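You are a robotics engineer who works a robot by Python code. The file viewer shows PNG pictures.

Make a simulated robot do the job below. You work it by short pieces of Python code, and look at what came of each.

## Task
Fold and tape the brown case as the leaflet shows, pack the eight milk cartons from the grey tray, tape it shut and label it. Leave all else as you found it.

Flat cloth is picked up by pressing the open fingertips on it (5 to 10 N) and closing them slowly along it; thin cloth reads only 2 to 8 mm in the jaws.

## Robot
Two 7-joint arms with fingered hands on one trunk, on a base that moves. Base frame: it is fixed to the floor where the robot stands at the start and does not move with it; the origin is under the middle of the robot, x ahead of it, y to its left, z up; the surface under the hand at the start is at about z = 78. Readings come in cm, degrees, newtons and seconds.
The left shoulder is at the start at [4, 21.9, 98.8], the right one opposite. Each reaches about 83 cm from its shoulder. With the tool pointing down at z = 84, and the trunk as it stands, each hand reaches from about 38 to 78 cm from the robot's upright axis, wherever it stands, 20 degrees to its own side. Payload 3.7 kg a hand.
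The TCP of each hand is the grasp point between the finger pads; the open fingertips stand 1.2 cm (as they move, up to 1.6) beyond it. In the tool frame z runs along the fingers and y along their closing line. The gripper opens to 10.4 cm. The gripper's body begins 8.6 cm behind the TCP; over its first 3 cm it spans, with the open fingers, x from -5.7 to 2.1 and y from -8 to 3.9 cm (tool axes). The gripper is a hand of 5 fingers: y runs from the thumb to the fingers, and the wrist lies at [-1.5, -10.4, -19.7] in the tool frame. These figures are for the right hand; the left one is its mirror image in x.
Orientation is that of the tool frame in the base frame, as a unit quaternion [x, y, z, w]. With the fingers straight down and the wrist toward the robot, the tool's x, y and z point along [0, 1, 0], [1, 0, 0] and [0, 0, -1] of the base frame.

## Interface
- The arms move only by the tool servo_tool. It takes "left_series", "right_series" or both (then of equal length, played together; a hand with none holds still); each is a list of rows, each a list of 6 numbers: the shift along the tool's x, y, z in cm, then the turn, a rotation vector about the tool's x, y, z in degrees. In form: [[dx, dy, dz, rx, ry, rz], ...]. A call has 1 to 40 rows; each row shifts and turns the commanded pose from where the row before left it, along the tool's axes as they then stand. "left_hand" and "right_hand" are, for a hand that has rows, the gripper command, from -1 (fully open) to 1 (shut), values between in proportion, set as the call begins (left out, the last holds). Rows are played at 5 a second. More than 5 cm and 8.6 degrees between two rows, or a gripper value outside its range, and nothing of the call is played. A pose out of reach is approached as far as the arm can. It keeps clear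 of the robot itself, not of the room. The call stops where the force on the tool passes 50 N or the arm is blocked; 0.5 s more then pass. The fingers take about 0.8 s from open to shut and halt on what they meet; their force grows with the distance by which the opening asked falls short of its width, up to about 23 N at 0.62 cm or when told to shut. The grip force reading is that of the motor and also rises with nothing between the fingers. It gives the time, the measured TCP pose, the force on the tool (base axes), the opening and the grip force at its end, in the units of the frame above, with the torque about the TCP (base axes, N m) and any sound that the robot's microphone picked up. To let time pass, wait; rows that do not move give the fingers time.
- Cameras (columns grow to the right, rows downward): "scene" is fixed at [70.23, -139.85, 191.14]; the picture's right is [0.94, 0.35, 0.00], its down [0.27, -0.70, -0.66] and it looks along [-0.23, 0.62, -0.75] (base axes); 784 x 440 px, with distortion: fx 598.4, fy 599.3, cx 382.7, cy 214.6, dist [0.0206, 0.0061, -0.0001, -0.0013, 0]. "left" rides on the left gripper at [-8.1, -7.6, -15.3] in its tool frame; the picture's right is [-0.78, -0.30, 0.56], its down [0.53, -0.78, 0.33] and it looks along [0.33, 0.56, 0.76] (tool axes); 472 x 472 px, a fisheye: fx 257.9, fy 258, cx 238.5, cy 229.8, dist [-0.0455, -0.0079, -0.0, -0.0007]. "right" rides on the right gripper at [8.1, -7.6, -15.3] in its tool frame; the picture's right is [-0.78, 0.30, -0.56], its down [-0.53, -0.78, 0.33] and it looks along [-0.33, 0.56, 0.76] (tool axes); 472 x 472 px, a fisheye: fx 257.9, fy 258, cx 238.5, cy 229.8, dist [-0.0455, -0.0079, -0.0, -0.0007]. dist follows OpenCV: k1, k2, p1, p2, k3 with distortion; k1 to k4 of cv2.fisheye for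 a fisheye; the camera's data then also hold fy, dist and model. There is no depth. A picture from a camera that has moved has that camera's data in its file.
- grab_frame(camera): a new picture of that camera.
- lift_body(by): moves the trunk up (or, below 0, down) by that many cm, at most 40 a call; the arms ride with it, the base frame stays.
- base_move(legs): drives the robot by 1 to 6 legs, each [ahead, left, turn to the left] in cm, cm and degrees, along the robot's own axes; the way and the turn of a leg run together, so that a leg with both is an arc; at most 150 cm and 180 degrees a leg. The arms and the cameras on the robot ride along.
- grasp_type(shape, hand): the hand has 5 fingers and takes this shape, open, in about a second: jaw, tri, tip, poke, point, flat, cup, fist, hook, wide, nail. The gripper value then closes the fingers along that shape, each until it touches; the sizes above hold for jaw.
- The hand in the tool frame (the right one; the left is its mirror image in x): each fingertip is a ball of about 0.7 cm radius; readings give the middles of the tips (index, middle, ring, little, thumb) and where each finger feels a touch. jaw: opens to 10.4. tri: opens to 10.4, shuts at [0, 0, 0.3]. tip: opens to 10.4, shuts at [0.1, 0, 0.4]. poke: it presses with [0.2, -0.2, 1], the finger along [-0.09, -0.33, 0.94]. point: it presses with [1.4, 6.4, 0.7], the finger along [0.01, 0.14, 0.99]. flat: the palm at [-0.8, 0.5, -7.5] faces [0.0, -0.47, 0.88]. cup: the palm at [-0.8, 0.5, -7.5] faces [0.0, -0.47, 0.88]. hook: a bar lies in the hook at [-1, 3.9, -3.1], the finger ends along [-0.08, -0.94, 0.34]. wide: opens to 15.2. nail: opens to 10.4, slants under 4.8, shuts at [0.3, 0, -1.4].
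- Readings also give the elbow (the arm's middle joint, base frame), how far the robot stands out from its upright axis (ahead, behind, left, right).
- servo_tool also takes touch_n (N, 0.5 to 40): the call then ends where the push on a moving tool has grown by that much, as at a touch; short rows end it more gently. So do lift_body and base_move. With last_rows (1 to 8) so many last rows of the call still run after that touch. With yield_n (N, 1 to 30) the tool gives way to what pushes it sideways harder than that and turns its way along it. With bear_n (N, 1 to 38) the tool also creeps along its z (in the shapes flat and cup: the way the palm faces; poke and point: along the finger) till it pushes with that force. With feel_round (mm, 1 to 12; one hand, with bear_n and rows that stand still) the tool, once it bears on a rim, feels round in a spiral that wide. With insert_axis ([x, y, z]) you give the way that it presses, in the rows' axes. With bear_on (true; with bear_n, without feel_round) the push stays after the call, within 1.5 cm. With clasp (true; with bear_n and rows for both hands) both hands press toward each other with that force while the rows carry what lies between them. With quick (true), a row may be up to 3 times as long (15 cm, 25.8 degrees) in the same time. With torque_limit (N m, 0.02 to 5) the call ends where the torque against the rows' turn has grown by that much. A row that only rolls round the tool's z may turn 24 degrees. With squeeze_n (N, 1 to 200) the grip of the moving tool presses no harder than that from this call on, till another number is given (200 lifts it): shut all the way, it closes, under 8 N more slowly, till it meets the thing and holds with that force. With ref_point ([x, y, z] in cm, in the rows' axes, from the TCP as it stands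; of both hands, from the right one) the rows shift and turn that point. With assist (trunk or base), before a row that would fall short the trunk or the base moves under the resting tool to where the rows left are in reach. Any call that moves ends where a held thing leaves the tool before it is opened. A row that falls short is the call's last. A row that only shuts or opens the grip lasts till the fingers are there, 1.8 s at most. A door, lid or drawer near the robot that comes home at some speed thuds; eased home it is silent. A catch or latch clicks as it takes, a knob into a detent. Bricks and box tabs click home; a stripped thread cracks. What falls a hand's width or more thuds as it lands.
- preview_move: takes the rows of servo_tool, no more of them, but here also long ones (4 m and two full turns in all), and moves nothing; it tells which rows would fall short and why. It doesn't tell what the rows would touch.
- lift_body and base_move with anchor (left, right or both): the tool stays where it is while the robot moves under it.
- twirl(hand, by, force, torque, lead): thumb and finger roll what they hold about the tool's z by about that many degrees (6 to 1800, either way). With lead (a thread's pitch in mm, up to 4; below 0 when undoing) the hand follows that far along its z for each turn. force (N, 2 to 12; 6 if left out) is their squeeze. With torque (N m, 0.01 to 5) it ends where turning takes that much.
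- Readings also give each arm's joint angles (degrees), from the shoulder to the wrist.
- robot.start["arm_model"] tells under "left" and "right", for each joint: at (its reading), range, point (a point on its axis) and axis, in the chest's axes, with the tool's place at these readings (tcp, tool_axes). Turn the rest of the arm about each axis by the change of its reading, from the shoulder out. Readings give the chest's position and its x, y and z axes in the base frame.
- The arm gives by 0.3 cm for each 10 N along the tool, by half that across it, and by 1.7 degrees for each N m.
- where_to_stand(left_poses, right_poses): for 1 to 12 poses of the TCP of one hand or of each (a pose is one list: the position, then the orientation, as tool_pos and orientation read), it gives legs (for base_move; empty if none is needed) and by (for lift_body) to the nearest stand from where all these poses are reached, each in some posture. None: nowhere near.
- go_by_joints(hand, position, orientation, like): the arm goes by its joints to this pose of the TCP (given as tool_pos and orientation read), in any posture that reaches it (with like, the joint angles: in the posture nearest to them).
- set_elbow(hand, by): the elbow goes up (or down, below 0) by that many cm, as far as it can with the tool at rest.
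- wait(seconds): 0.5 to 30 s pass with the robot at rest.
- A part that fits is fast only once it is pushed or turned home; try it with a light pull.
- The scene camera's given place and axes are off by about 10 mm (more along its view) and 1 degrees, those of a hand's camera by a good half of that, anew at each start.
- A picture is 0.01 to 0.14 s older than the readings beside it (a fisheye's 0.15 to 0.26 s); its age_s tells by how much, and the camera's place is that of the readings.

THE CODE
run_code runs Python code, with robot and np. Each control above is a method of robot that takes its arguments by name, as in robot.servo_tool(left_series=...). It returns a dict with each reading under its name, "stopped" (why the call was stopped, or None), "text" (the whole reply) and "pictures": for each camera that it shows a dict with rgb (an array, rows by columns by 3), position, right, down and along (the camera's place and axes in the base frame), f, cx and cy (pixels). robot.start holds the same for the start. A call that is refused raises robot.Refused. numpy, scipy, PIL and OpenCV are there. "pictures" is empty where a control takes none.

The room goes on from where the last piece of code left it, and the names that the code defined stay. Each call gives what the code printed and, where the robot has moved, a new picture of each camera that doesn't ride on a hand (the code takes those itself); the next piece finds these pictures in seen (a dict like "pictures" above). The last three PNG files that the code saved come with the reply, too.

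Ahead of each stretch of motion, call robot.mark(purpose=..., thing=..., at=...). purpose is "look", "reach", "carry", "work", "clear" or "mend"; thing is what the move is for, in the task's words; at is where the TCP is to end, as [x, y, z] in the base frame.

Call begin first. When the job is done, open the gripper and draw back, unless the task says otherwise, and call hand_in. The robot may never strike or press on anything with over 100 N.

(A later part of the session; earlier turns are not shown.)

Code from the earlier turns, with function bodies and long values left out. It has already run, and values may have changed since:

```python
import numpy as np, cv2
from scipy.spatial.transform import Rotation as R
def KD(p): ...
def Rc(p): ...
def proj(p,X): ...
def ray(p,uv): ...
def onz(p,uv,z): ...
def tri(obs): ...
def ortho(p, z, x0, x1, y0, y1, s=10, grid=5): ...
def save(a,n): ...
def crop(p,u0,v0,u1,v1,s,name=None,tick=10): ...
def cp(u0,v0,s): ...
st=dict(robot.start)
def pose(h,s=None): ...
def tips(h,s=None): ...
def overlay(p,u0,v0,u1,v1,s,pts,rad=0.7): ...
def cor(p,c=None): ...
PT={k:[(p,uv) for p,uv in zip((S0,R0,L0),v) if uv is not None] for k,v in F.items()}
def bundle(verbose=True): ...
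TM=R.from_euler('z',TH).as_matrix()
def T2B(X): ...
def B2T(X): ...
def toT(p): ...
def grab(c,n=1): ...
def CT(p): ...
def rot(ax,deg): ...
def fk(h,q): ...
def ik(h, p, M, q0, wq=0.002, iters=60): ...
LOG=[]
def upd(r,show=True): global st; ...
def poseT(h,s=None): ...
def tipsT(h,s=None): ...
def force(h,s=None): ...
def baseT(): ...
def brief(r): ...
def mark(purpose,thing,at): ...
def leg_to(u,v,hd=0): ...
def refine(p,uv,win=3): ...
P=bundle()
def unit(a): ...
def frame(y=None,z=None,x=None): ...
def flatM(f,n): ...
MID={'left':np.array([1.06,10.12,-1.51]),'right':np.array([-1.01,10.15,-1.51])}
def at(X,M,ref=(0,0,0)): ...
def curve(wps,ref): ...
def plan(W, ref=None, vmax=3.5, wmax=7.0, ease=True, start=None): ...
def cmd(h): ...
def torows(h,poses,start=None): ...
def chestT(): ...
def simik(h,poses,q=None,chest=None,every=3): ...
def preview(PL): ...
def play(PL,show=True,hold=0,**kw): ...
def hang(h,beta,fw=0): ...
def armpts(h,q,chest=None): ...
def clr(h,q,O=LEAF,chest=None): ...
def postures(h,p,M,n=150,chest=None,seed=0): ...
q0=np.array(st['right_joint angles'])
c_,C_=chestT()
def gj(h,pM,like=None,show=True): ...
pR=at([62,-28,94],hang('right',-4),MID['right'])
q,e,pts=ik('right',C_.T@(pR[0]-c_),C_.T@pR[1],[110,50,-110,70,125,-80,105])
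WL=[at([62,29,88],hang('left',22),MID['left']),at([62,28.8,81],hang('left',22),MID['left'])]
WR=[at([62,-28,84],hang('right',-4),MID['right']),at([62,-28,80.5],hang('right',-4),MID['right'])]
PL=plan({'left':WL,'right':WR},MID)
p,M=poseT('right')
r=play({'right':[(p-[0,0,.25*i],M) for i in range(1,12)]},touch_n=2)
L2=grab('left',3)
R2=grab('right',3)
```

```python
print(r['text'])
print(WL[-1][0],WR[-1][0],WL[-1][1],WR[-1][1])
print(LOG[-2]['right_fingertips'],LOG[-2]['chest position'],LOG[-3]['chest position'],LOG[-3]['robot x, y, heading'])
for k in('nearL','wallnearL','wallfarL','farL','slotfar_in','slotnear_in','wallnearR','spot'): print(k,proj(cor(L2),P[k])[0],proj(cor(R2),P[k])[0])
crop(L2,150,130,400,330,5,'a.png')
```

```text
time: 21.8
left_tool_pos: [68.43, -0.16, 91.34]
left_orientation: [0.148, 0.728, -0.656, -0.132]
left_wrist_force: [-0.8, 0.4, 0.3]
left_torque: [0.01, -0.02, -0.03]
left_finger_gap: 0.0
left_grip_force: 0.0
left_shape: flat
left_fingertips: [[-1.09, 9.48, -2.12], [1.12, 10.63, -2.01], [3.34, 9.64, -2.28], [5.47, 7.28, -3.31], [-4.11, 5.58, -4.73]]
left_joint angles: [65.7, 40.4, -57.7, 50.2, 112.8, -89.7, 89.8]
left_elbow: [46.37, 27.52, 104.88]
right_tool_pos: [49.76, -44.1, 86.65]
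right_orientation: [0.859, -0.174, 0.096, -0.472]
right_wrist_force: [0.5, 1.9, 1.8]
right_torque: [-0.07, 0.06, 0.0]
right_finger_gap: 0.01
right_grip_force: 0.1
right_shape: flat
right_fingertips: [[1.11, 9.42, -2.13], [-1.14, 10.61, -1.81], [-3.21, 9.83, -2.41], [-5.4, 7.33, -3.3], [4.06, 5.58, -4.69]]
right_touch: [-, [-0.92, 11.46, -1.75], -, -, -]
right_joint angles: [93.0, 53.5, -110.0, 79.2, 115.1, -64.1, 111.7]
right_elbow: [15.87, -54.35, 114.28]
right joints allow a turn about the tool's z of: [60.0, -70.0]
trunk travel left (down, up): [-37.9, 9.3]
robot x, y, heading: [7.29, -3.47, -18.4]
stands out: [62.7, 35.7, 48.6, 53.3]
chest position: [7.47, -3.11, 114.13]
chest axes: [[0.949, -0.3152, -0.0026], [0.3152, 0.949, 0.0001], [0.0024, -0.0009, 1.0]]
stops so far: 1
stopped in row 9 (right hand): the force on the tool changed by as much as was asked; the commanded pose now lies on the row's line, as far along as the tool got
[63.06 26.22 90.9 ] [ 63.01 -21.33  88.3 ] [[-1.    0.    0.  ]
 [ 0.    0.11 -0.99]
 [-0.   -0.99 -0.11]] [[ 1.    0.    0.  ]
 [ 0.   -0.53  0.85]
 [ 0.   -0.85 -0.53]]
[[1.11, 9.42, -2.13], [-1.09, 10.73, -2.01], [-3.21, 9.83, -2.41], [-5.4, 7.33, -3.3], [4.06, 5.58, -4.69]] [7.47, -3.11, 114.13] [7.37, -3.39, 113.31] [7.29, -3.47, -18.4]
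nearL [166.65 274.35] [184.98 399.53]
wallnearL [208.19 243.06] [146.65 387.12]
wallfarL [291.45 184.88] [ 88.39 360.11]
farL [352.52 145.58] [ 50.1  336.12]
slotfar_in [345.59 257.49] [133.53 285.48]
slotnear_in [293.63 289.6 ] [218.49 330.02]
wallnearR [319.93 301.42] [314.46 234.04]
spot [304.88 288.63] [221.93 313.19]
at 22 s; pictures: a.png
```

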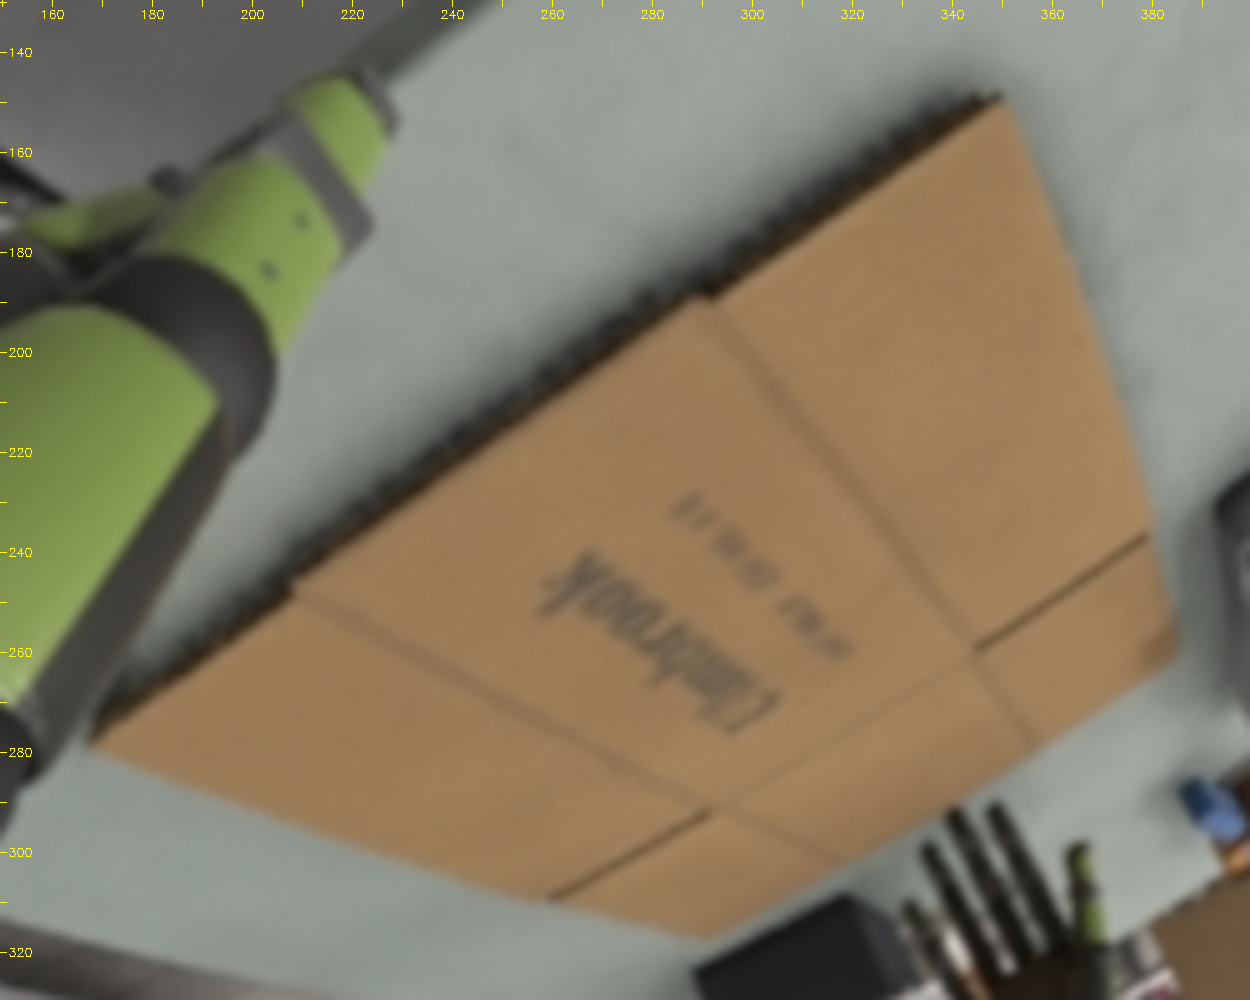

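```python
MID={'left':np.array([1.11,10.66,-2.01]),'right':np.array([-1.11,10.68,-2.01])}
a=cp(150,130,5)
for k,xy in dict(nearL=(88,747),wallnearL=(289,589),wallfarL=(703,291),farL=(1003,96),slotfar_in=(973,652),slotnear_in=(714,809)).items(): PT[k].append((L2,a(*xy)))
ZT={'tcNL':(77.98,.1),'tcFL':(77.98,.1)}
P=bundle()
for k in('nearL','wallnearL','wallfarL','farL','wallnearR','tcNL','tcFL'): print(k,B2T(P[k]))
print('edge',onz(CT(L2),[(229,146),(280,106),(340,70),(400,38)],78))
def refpt(h,ref): p,M=poseT(h); return p+M@np.array(ref,float)
pr,Mr=poseT('right')
WL=[at([62,28.6,77.5],hang('left',22),MID['left']),at([62,28.4,76.4],hang('left',22),MID['left'])]
WR=[at([62.15,-24,78.72],Mr,MID['right']),at([62.15,-18,78.72],Mr,MID['right'])]
PL=plan({'left':WL,'right':WR},MID,vmax=1.1)
mark('work','brown case',WR[-1][0])
r=play(PL)
print(tipsT('left'),tipsT('right'))
def look(n=2,name='a.png'):
    global Lp,Rp,Sp
    Lp=grab('left',n); Rp=grab('right',n); Sp=grab('scene',n)
    save(np.hstack([crop(Lp,0,0,472,472,2,tick=20),crop(Rp,0,0,472,472,2,tick=20)]),name)
look()
```

```text
{'scene': array([-0.24, -0.73,  0.24,  0.43,  0.68,  1.31]), 'left': array([-0.09, -0.44, -0.36,  0.07,  0.26,  0.89]), 'right': array([-0.09,  0.26, -0.54, -0.05, -0.32, -0.87])} rms 0.528338174579659
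nearL [46.47 17.19 79.45]
wallnearL [55.35 17.57 79.39]
wallfarL [68.52 17.57 79.25]
farL [77.44 17.17 79.29]
wallnearR [ 55.77 -26.37  78.77]
tcNL [32.71 26.25 78.  ]
tcFL [106.88  26.23  77.94]
edge [[66.48 26.51 78.  ]
 [73.09 26.68 78.  ]
 [80.88 26.36 78.  ]
 [91.23 26.3  78.  ]]
t 24.7 stopped: None
  left p [62.92 25.36 86.73] y [ 0.    0.1  -0.99] z [-0.   -0.99 -0.1 ] F [ 0.17  1.15 -1.2 ] T [ 0.03  0.   -0.02] gap 0.0 gf 0.0 q [ 61  38 -58  47 112 -86  85] el [ 32.  42. 103.]
  right p [ 63.37 -10.57  86.64] y [-0.   -0.54 -0.84] z [ 0.    0.84 -0.54] F [-0.2 -1.6  4.4] T [-0.39  0.03  0.02] gap 0.01 gf 0.0 q [  92   41 -109   81  111  -60  127] el [ 40. -39. 115.]
  | right_touch: [-, [-0.95, 11.21, -1.72], -, -, -]
  | left joints allow a turn about the tool's z of: [120.0, -20.0]
  | right joints allow a turn about the tool's z of: [70.0, -200.0]
  | stops so far: 1
[[64.1  28.46 77.62]
 [61.83 28.47 76.36]
 [59.6  28.65 77.37]
 [57.45 29.47 79.81]
 [67.05 30.64 81.68]] [[ 64.46 -17.49  79.89]
 [ 62.28 -17.98  78.81]
 [ 60.14 -17.94  79.71]
 [ 58.01 -17.41  82.31]
 [ 67.41 -17.55  84.51]]
at 25 s; pictures: scene, a.png
```

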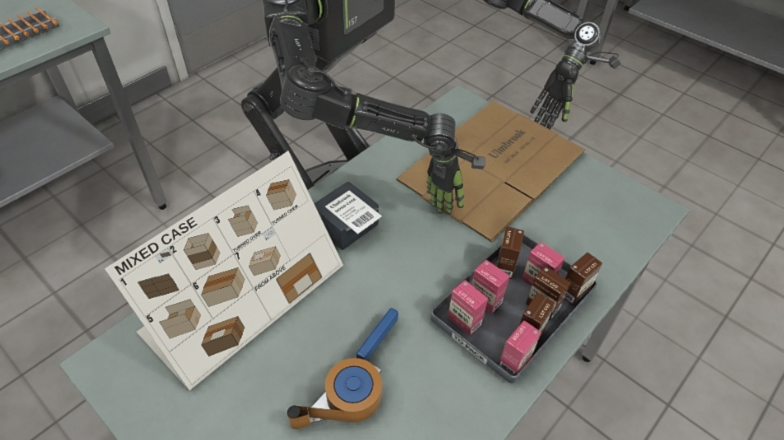

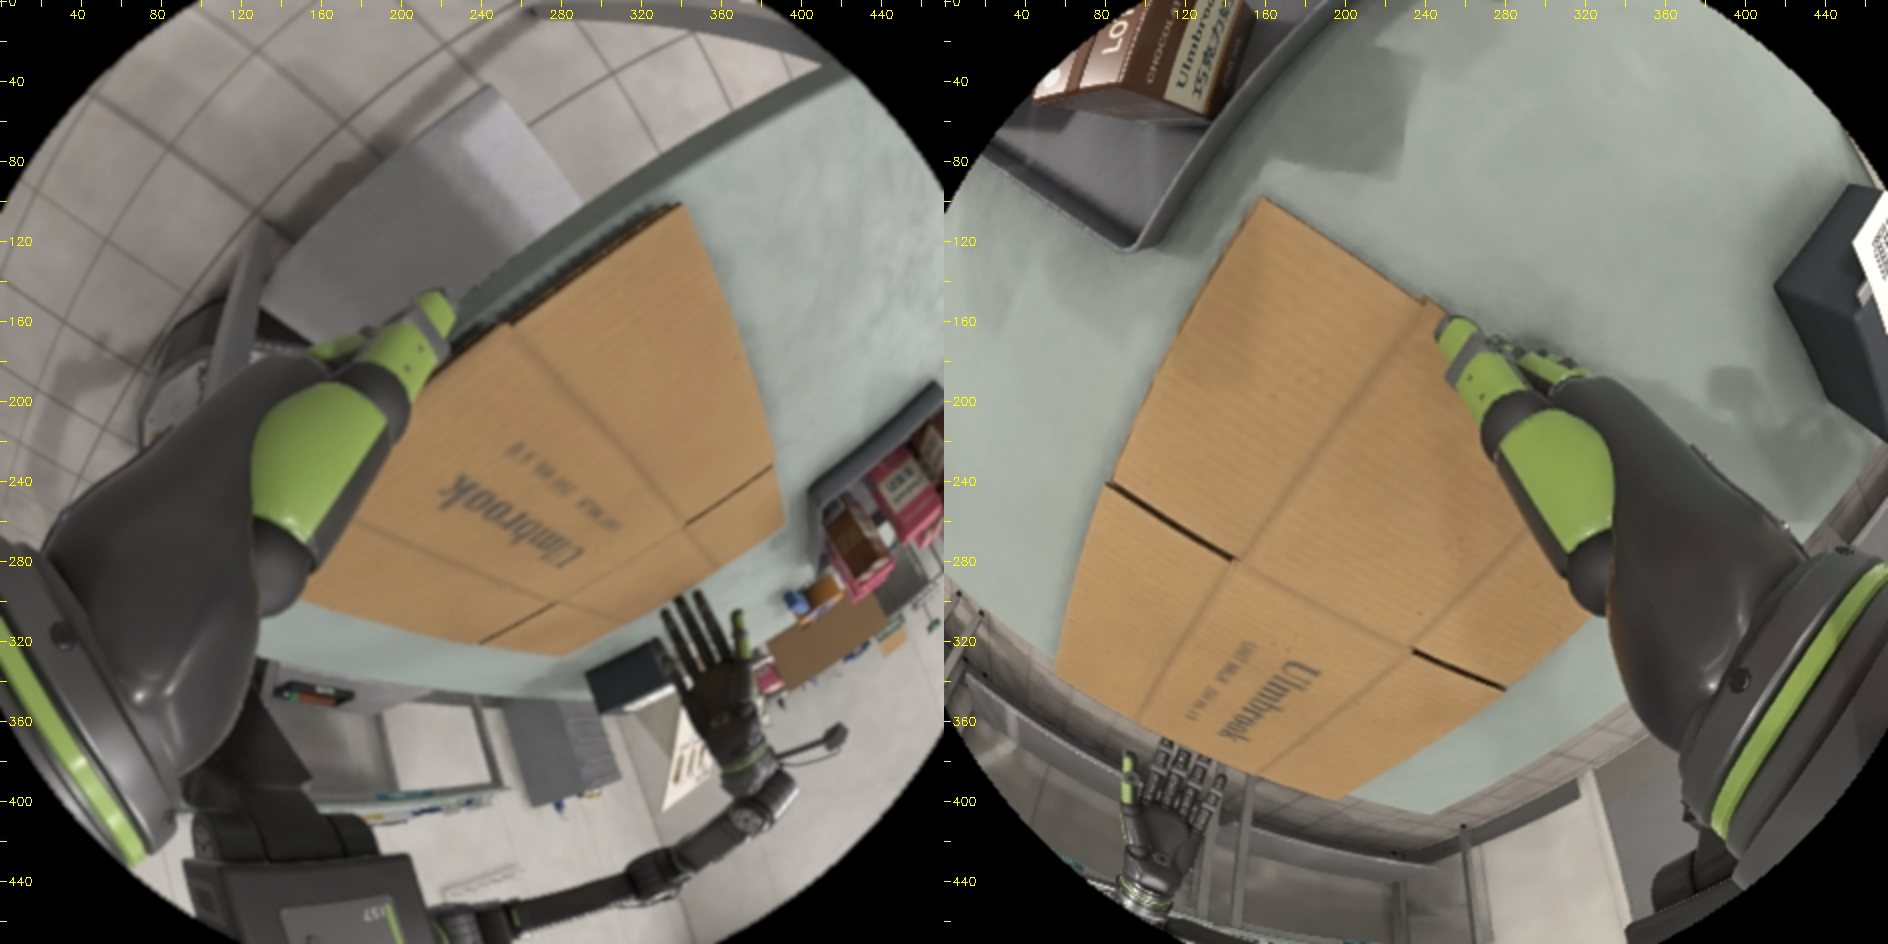

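```python
o1=ortho(CT(Sp),78.9,42,82,-25,35,14,5); o2=ortho(CT(Lp),79.2,42,82,-25,35,14,5); o3=ortho(CT(Rp),78.6,42,82,-25,35,14,5)
save(np.vstack([np.hstack([o1,o2]),np.hstack([o3,o3*0])]),'a.png')
```

```text
at 25 s; pictures: a.png
```

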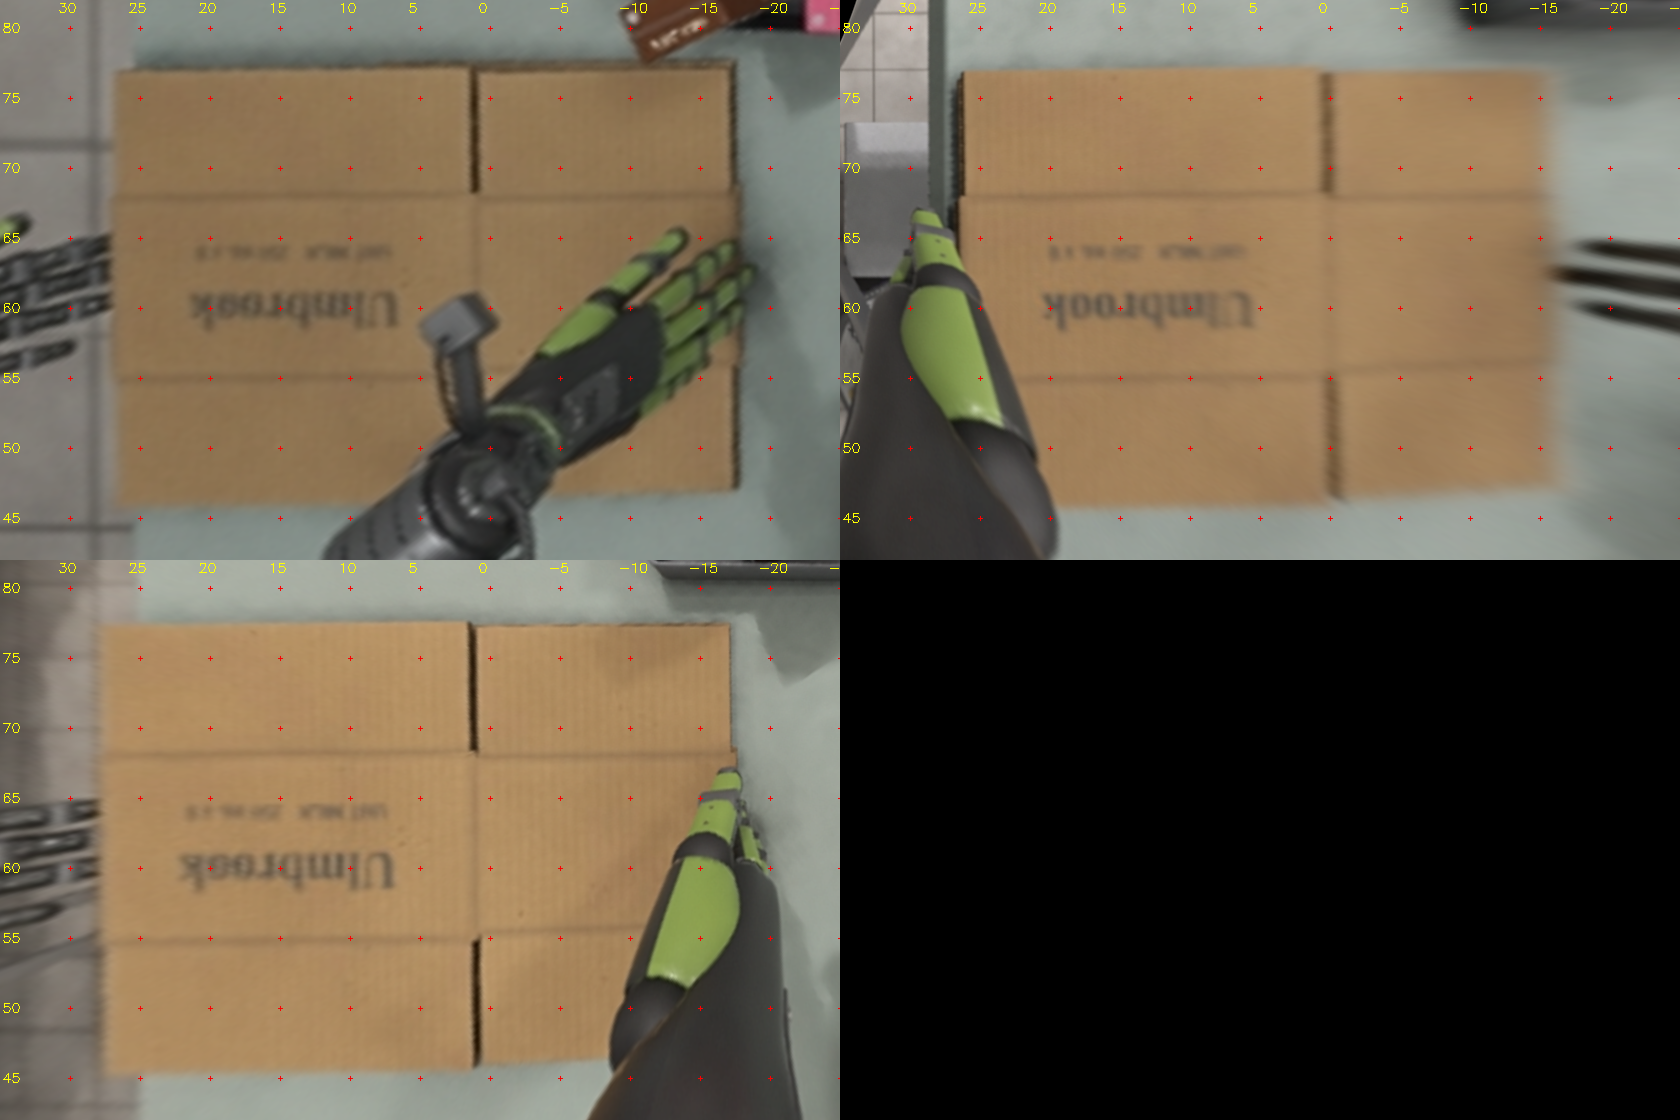

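```python
p,M=poseT('right')
mark('work','brown case',p+[0,2.6,0])
r=play({'right':[(p+[0,.25*i,0],M) for i in range(1,14)]},touch_n=4)
print(tipsT('left'),tipsT('right'))
look()
```

```text
t 27.8 stopped: None
  left p [63.03 25.59 86.54] y [ 0.    0.11 -0.99] z [-0.   -0.99 -0.11] F [-0.71  4.04 -1.1 ] T [ 0.23  0.04 -0.01] gap 9.61 gf 0.1 q [ 62  38 -58  47 111 -86  85] el [ 32.  42. 103.]
  right p [63.39 -7.43 86.54] y [-0.   -0.55 -0.84] z [ 0.    0.84 -0.55] F [-0.23 -4.11  1.6 ] T [-0.39  0.01  0.06] gap 0.01 gf 0.1 q [  92   38 -109   81  110  -59  130] el [ 41. -37. 115.]
  | left_touch: [-, [1.02, 8.2, -2.7], -, -, -]
  | right_touch: [-, [-1.09, 10.62, -1.74], -, -, -]
  | right joints allow a turn about the tool's z of: [70.0, -200.0]
  | stops so far: 1
[[64.19 29.14 77.34]
 [62.   28.57 76.28]
 [59.8  29.1  77.24]
 [57.55 29.75 79.66]
 [67.16 30.9  81.53]] [[ 64.46 -14.37  79.81]
 [ 62.25 -15.23  78.68]
 [ 60.14 -14.81  79.63]
 [ 58.02 -14.27  82.24]
 [ 67.42 -14.43  84.42]]
at 28 s; pictures: scene, a.png
```

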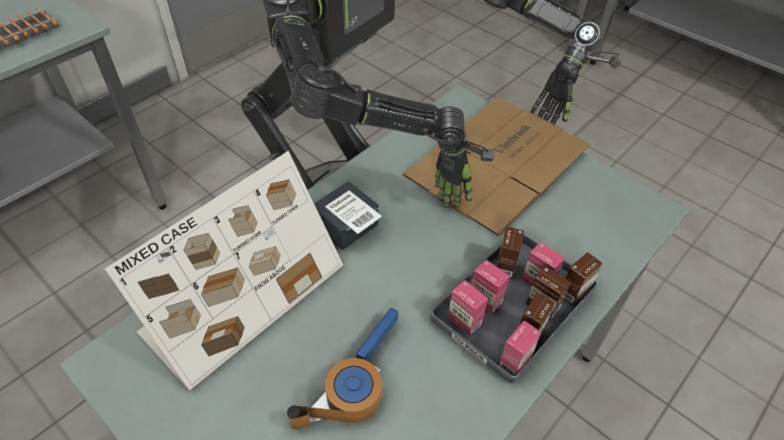

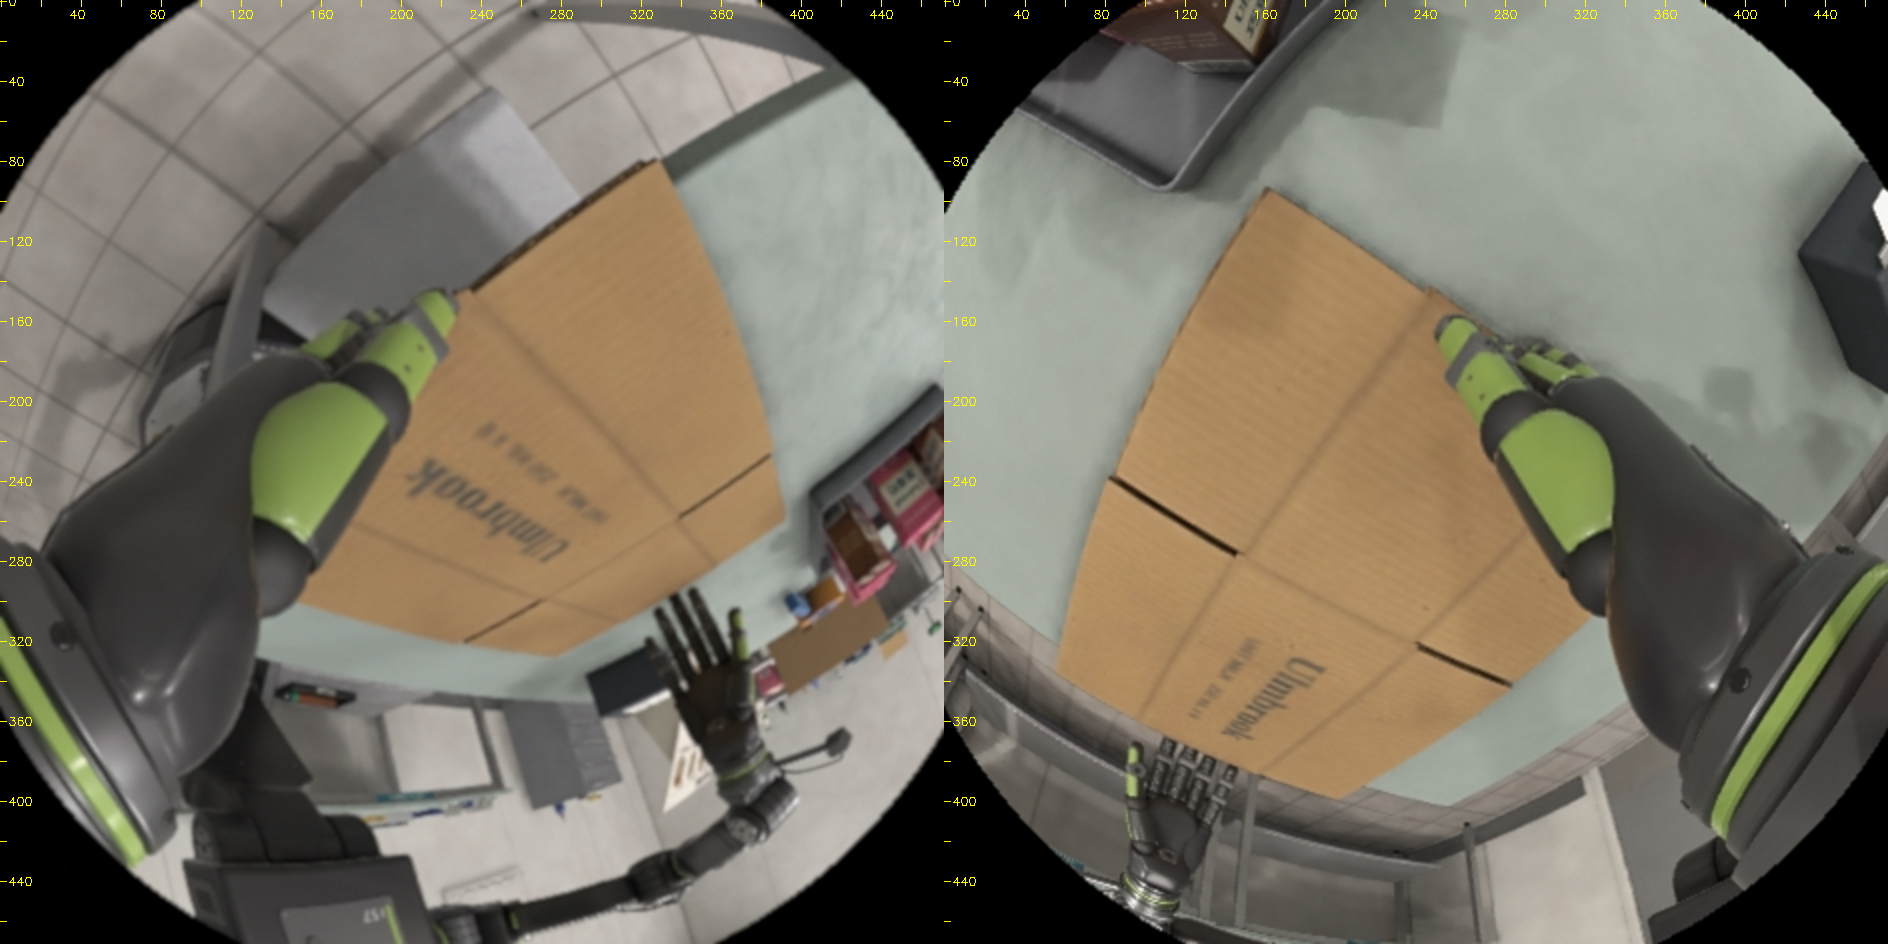

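```python
CL=np.array([1.02,8.2,-2.7]); c0=refpt('left',CL); print(c0)
th0=np.radians(2); hinge=c0-18*np.array([0,np.cos(th0),np.sin(th0)]); Ml0=poseT('left')[1]
def arcL(th,beta,pre=0):
    t=np.radians(th); X=hinge+18*np.array([0,np.cos(t),np.sin(t)])-[0,pre,0]
    return at(X,rot([1,0,0],22-beta)@Ml0,CL)
print(arcL(25,18)[1],hang('left',18))
W=[arcL(t,22-4*(t-2)/23,.2*min(1,(t-2)/8)) for t in (8,14,20,25)]
PL=plan({'left':W},{'left':CL},vmax=.9)
mark('work','brown case',W[-1][0])
r=play(PL,hold=2)
look()
```

```text
[62.02 29.19 78.7 ]
[[-1.    0.   -0.  ]
 [ 0.    0.18 -0.98]
 [-0.   -0.98 -0.18]] [[-1.    0.    0.  ]
 [ 0.    0.18 -0.98]
 [-0.   -0.98 -0.18]]
t 30.7 stopped: None
  left p [63.21 23.65 93.24] y [-0.    0.2  -0.98] z [ 0.01 -0.98 -0.2 ] F [-0.19  8.48  1.5 ] T [ 0.76  0.05 -0.09] gap 9.61 gf 0.0 q [ 67  41 -58  60 108 -88 100] el [ 32.  44. 106.]
  right p [63.32 -7.78 86.46] y [-0.   -0.56 -0.83] z [-0.    0.83 -0.56] F [-0.91 -7.42  1.3 ] T [-0.73 -0.02  0.07] gap 0.01 gf 0.0 q [  92   38 -109   81  109  -59  131] el [ 41. -37. 115.]
  | left_mean force: [3.4, 8.92, 0.68]
  | left_touch: [[-1.16, 8.0, -3.15], [1.05, 7.96, -3.09], [3.19, 8.05, -3.07], [5.55, 7.54, -3.12], -]
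  | right_mean force: [-3.05, -7.55, 1.54]
  | right_touch: [-, [-1.1, 10.64, -1.73], -, -, -]
  | left joints allow a turn about the tool's z of: [150.0, -30.0]
  | stops so far: 1
at 31 s; pictures: scene, a.png
```

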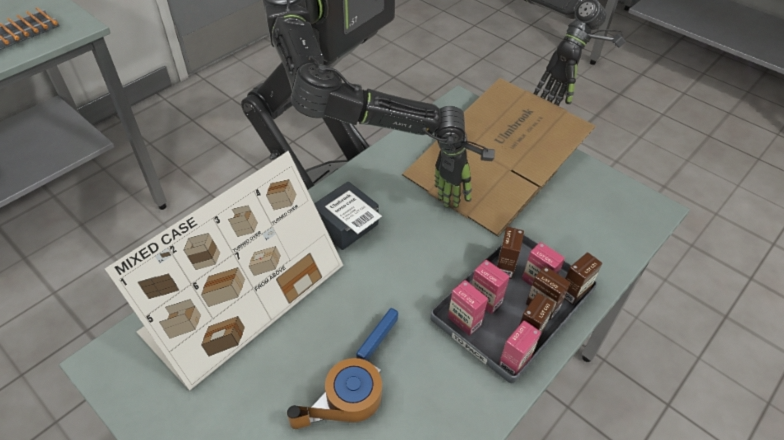

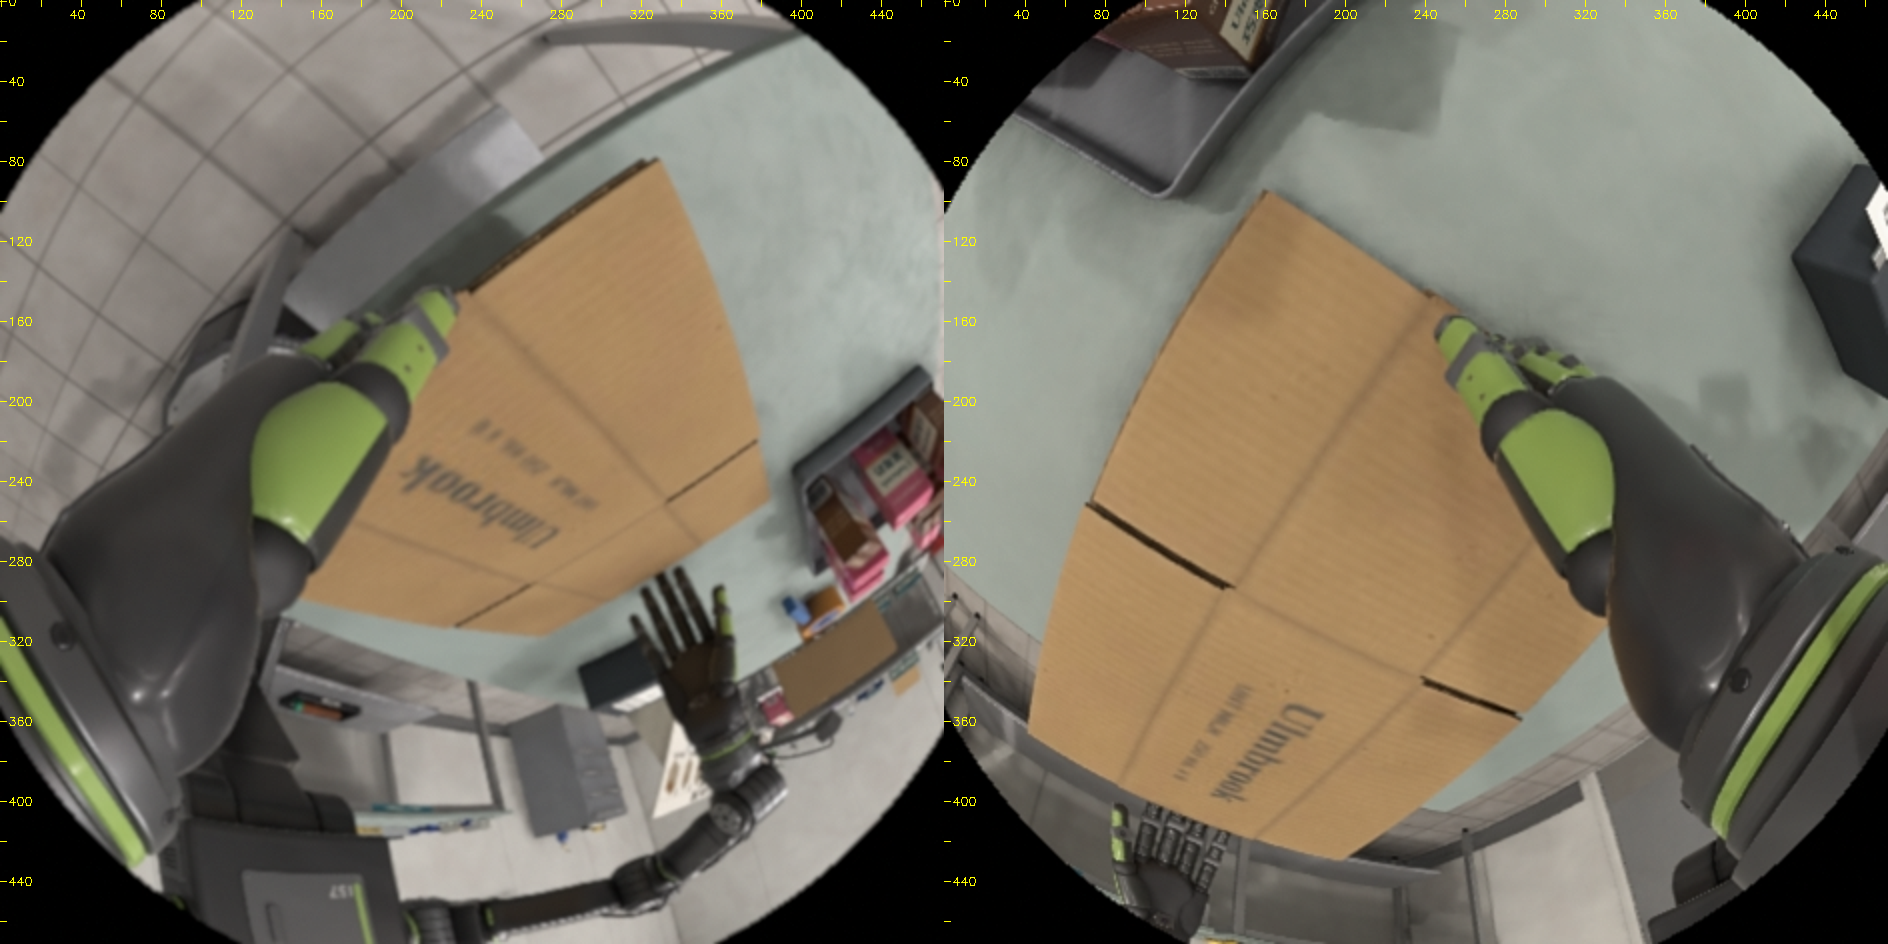

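```python
Sp=grab('scene',8)
crop(Sp,390,60,610,250,6,'a.png')
crop(Rp,20,80,200,400,4,'b.png')
print(st['left_fingertips'],st['right_fingertips'])
```

```text
[[-1.11, 9.47, -2.4], [1.02, 10.61, -1.83], [3.31, 9.61, -2.1], [5.55, 7.59, -3.6], [-4.11, 5.58, -4.73]] [[1.01, 9.45, -2.19], [-1.08, 10.73, -2.1], [-3.21, 9.83, -2.41], [-5.46, 7.3, -3.3], [4.06, 5.58, -4.69]]
at 31 s; pictures: a.png, b.png
```

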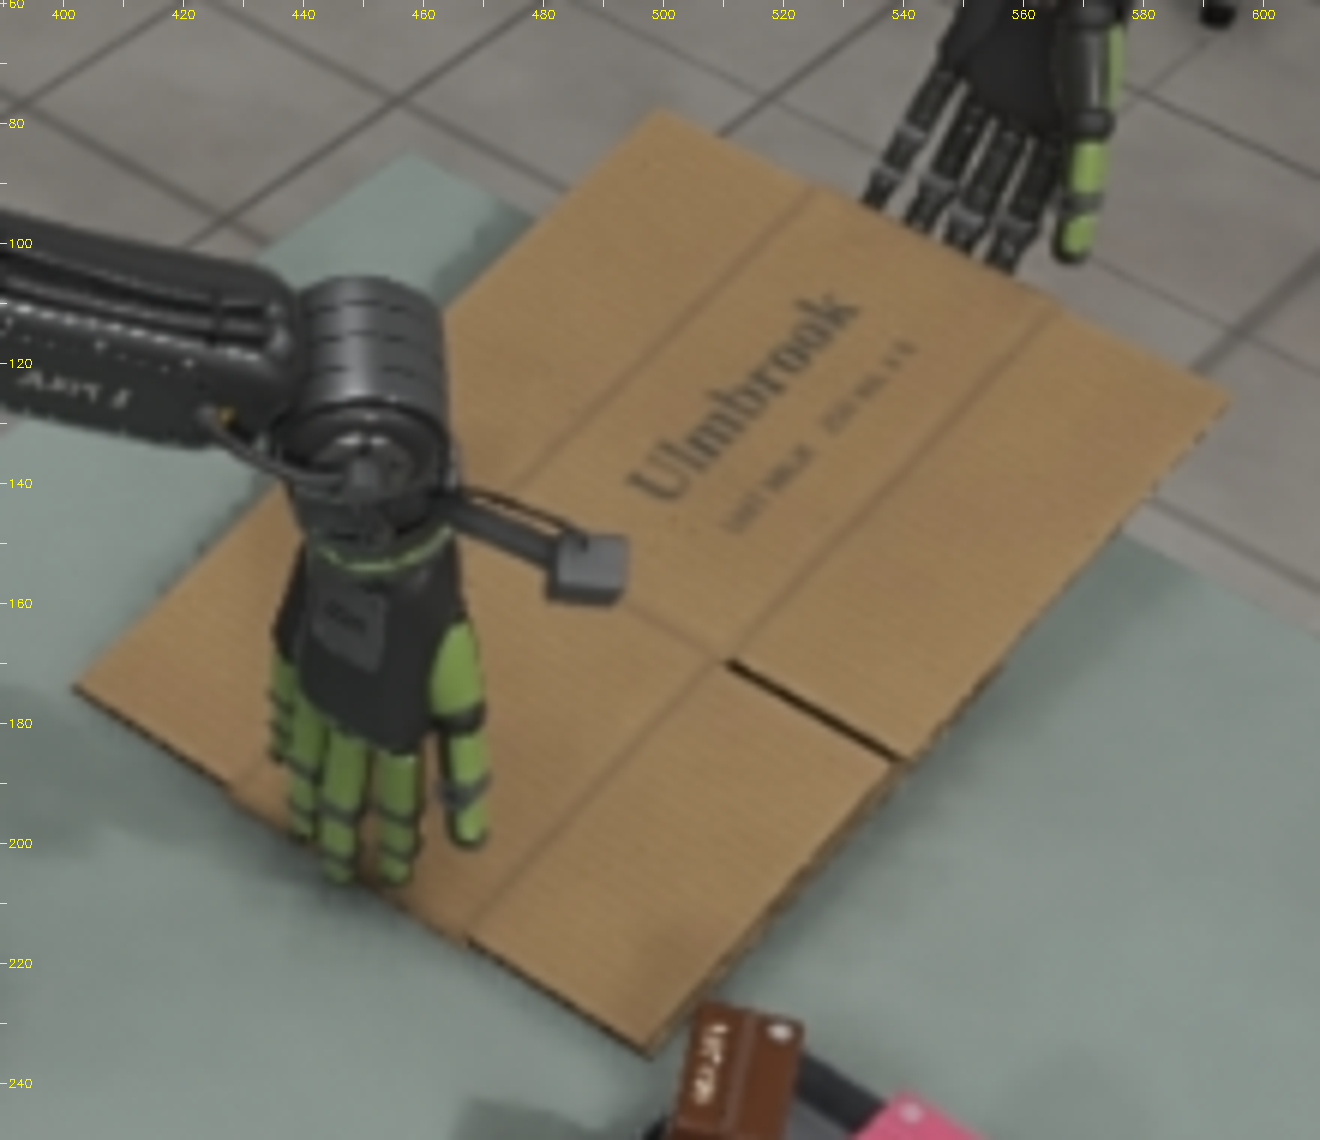

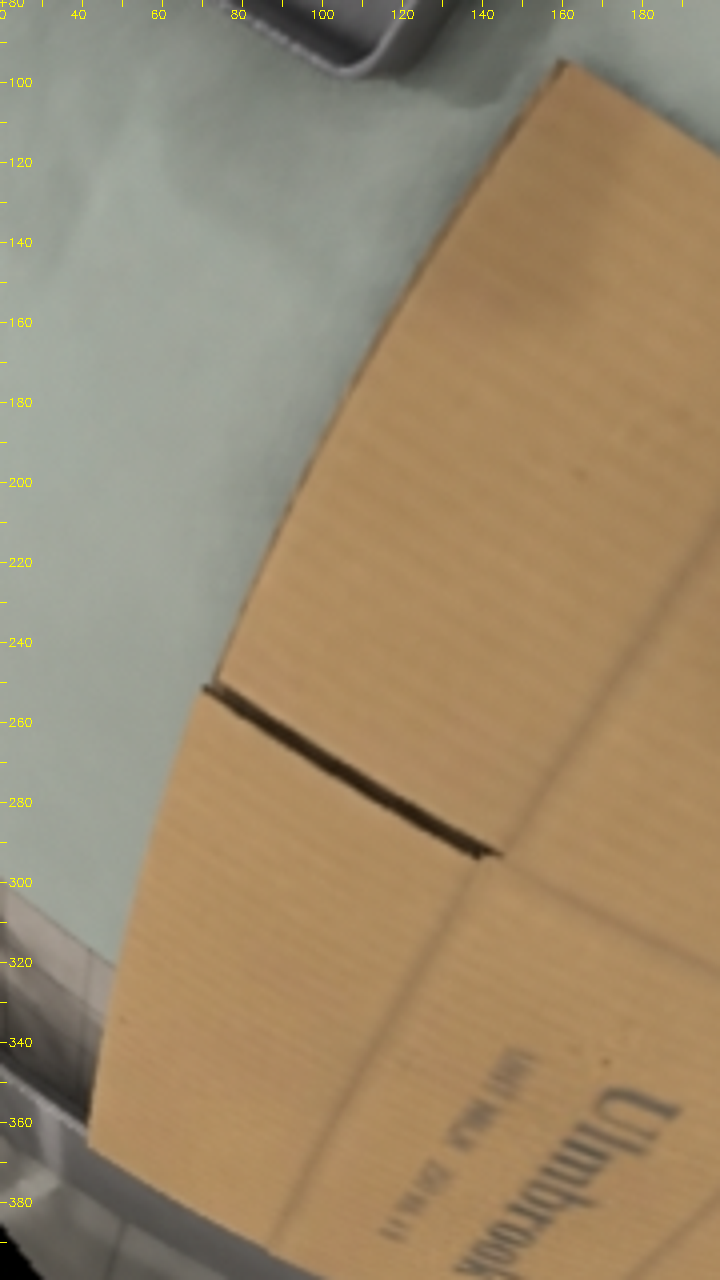

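```python
def relplan(h,poses,frm):
    # poses planned from the nominal pose frm, played relative to the present command
    return poses,frm
def playrel(PL,starts,show=True,hold=0,**kw):
    rows={h:torows(h,PL[h],starts.get(h))+[[0.]*6]*hold for h in PL}
    return upd(robot.servo_tool(**{h+'_series':rows[h] for h in rows},**kw),show)
nomL=W[-1]
W=[arcL(t,18-4*(t-25)/13,.2) for t in (29,33,38)]
PL=plan({'left':W},{'left':CL},vmax=.5,start={'left':nomL})
mark('work','brown case',W[-1][0])
r=playrel(PL,{'left':nomL},touch_n=11)
print(st['left_fingertips'],st['right_fingertips'])
look()
```

```text
t 33.2 stopped: None
  left p [62.99 20.95 96.76] y [ 0.    0.27 -0.96] z [ 0.   -0.96 -0.27] F [ 0.34 11.63  3.2 ] T [ 0.64 -0.18 -0.09] gap 9.61 gf 0.0 q [ 71  40 -59  66 105 -89 109] el [ 33.  43. 107.]
  right p [63.32 -7.91 86.7 ] y [-0.   -0.57 -0.82] z [-0.    0.82 -0.57] F [-0.33 -9.57  5.5 ] T [-1.16  0.05  0.07] gap 0.01 gf 0.0 q [  92   37 -109   81  109  -60  131] el [ 41. -37. 115.]
  | left_touch: [-, -, -, [5.29, 5.99, -4.29], [-4.25, 5.57, -4.36]]
  | right_touch: [-, [-1.07, 10.73, -1.45], -, -, -]
  | left joints allow a turn about the tool's z of: [170.0, -40.0]
  | stops so far: 1
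[[-1.19, 9.62, -2.55], [1.0, 10.55, -1.88], [3.24, 9.71, -2.46], [5.35, 7.6, -3.63], [-4.18, 5.77, -4.8]] [[1.01, 9.45, -2.19], [-1.14, 10.47, -1.81], [-3.21, 9.83, -2.41], [-5.46, 7.3, -3.3], [4.06, 5.58, -4.69]]
at 33 s; pictures: scene, a.png
```

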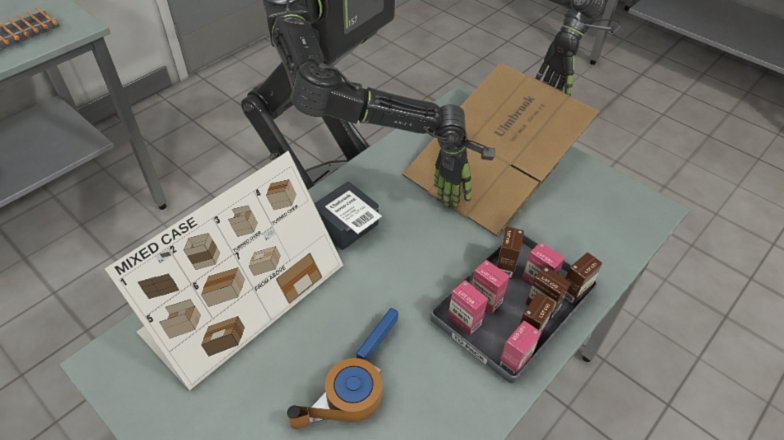

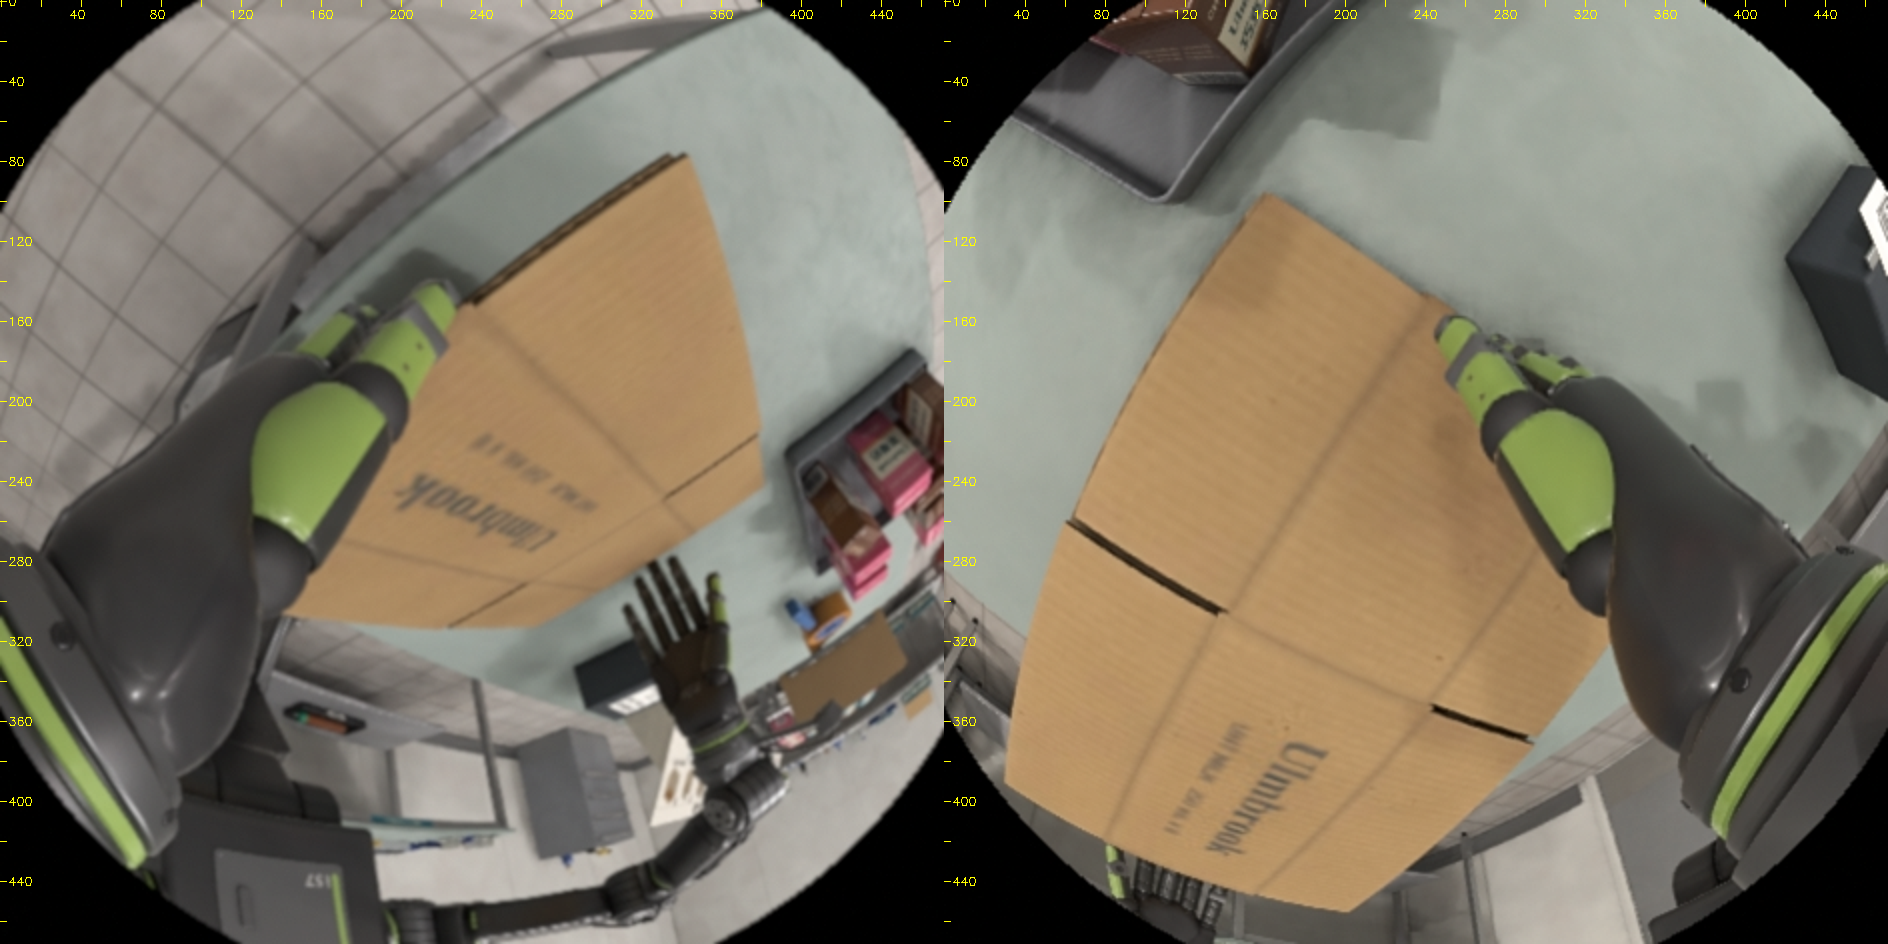

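```python
CL=np.array([1.0,5.8,-4.3]); c0=refpt('left',CL); Ml0=poseT('left')[1]; piv=np.array([c0[0],-15.2,78.4])
d=c0-piv; r0=np.linalg.norm(d); a0=np.degrees(np.arctan2(d[2],d[1])); print(r0,a0)
def lowL(a,dr,db): return at(piv+(r0+dr)*np.array([0,np.cos(np.radians(a)),np.sin(np.radians(a))]),rot([1,0,0],-db)@Ml0,CL)
W=[lowL(a0-2,.6,1),lowL(10,.75,2),lowL(4,.8,2),lowL(1.5,.9,2),lowL(0.8,2.6,2)]
PL=plan({'left':W},{'left':CL},vmax=1.3)
mark('mend','brown case',W[-1][0])
r=play(PL)
print(tipsT('left'),tipsT('right'))
look()
```

```text
44.08456489196165 18.38406373076615
t 36.5 stopped: None
  left p [62.74 25.02 83.38] y [ 0.    0.21 -0.98] z [-0.   -0.98 -0.21] F [-0.56  0.31 -0.3 ] T [-0.   -0.02 -0.01] gap 0.02 gf 0.0 q [ 60  37 -59  48 106 -83  87] el [ 32.  41. 102.]
  right p [63.42 -7.45 86.93] y [-0.   -0.55 -0.83] z [ 0.    0.83 -0.55] F [-0.38 -2.98  6.8 ] T [-0.72  0.11 -0.02] gap 0.01 gf 0.0 q [  92   37 -109   81  110  -59  131] el [ 41. -37. 115.]
  | right_touch: [-, [-1.09, 10.56, -1.24], -, -, -]
  | left joints allow a turn about the tool's z of: [120.0, -20.0]
  | stops so far: 1
[[63.93 29.39 74.49]
 [61.74 29.11 73.48]
 [59.5  29.5  74.42]
 [57.23 30.11 76.84]
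 [66.71 30.74 78.85]] [[ 64.49 -14.4   80.34]
 [ 62.42 -14.26  79.23]
 [ 60.2  -14.9   80.08]
 [ 57.94 -14.22  82.72]
 [ 67.47 -14.45  84.88]]
at 36 s; pictures: scene, a.png
```

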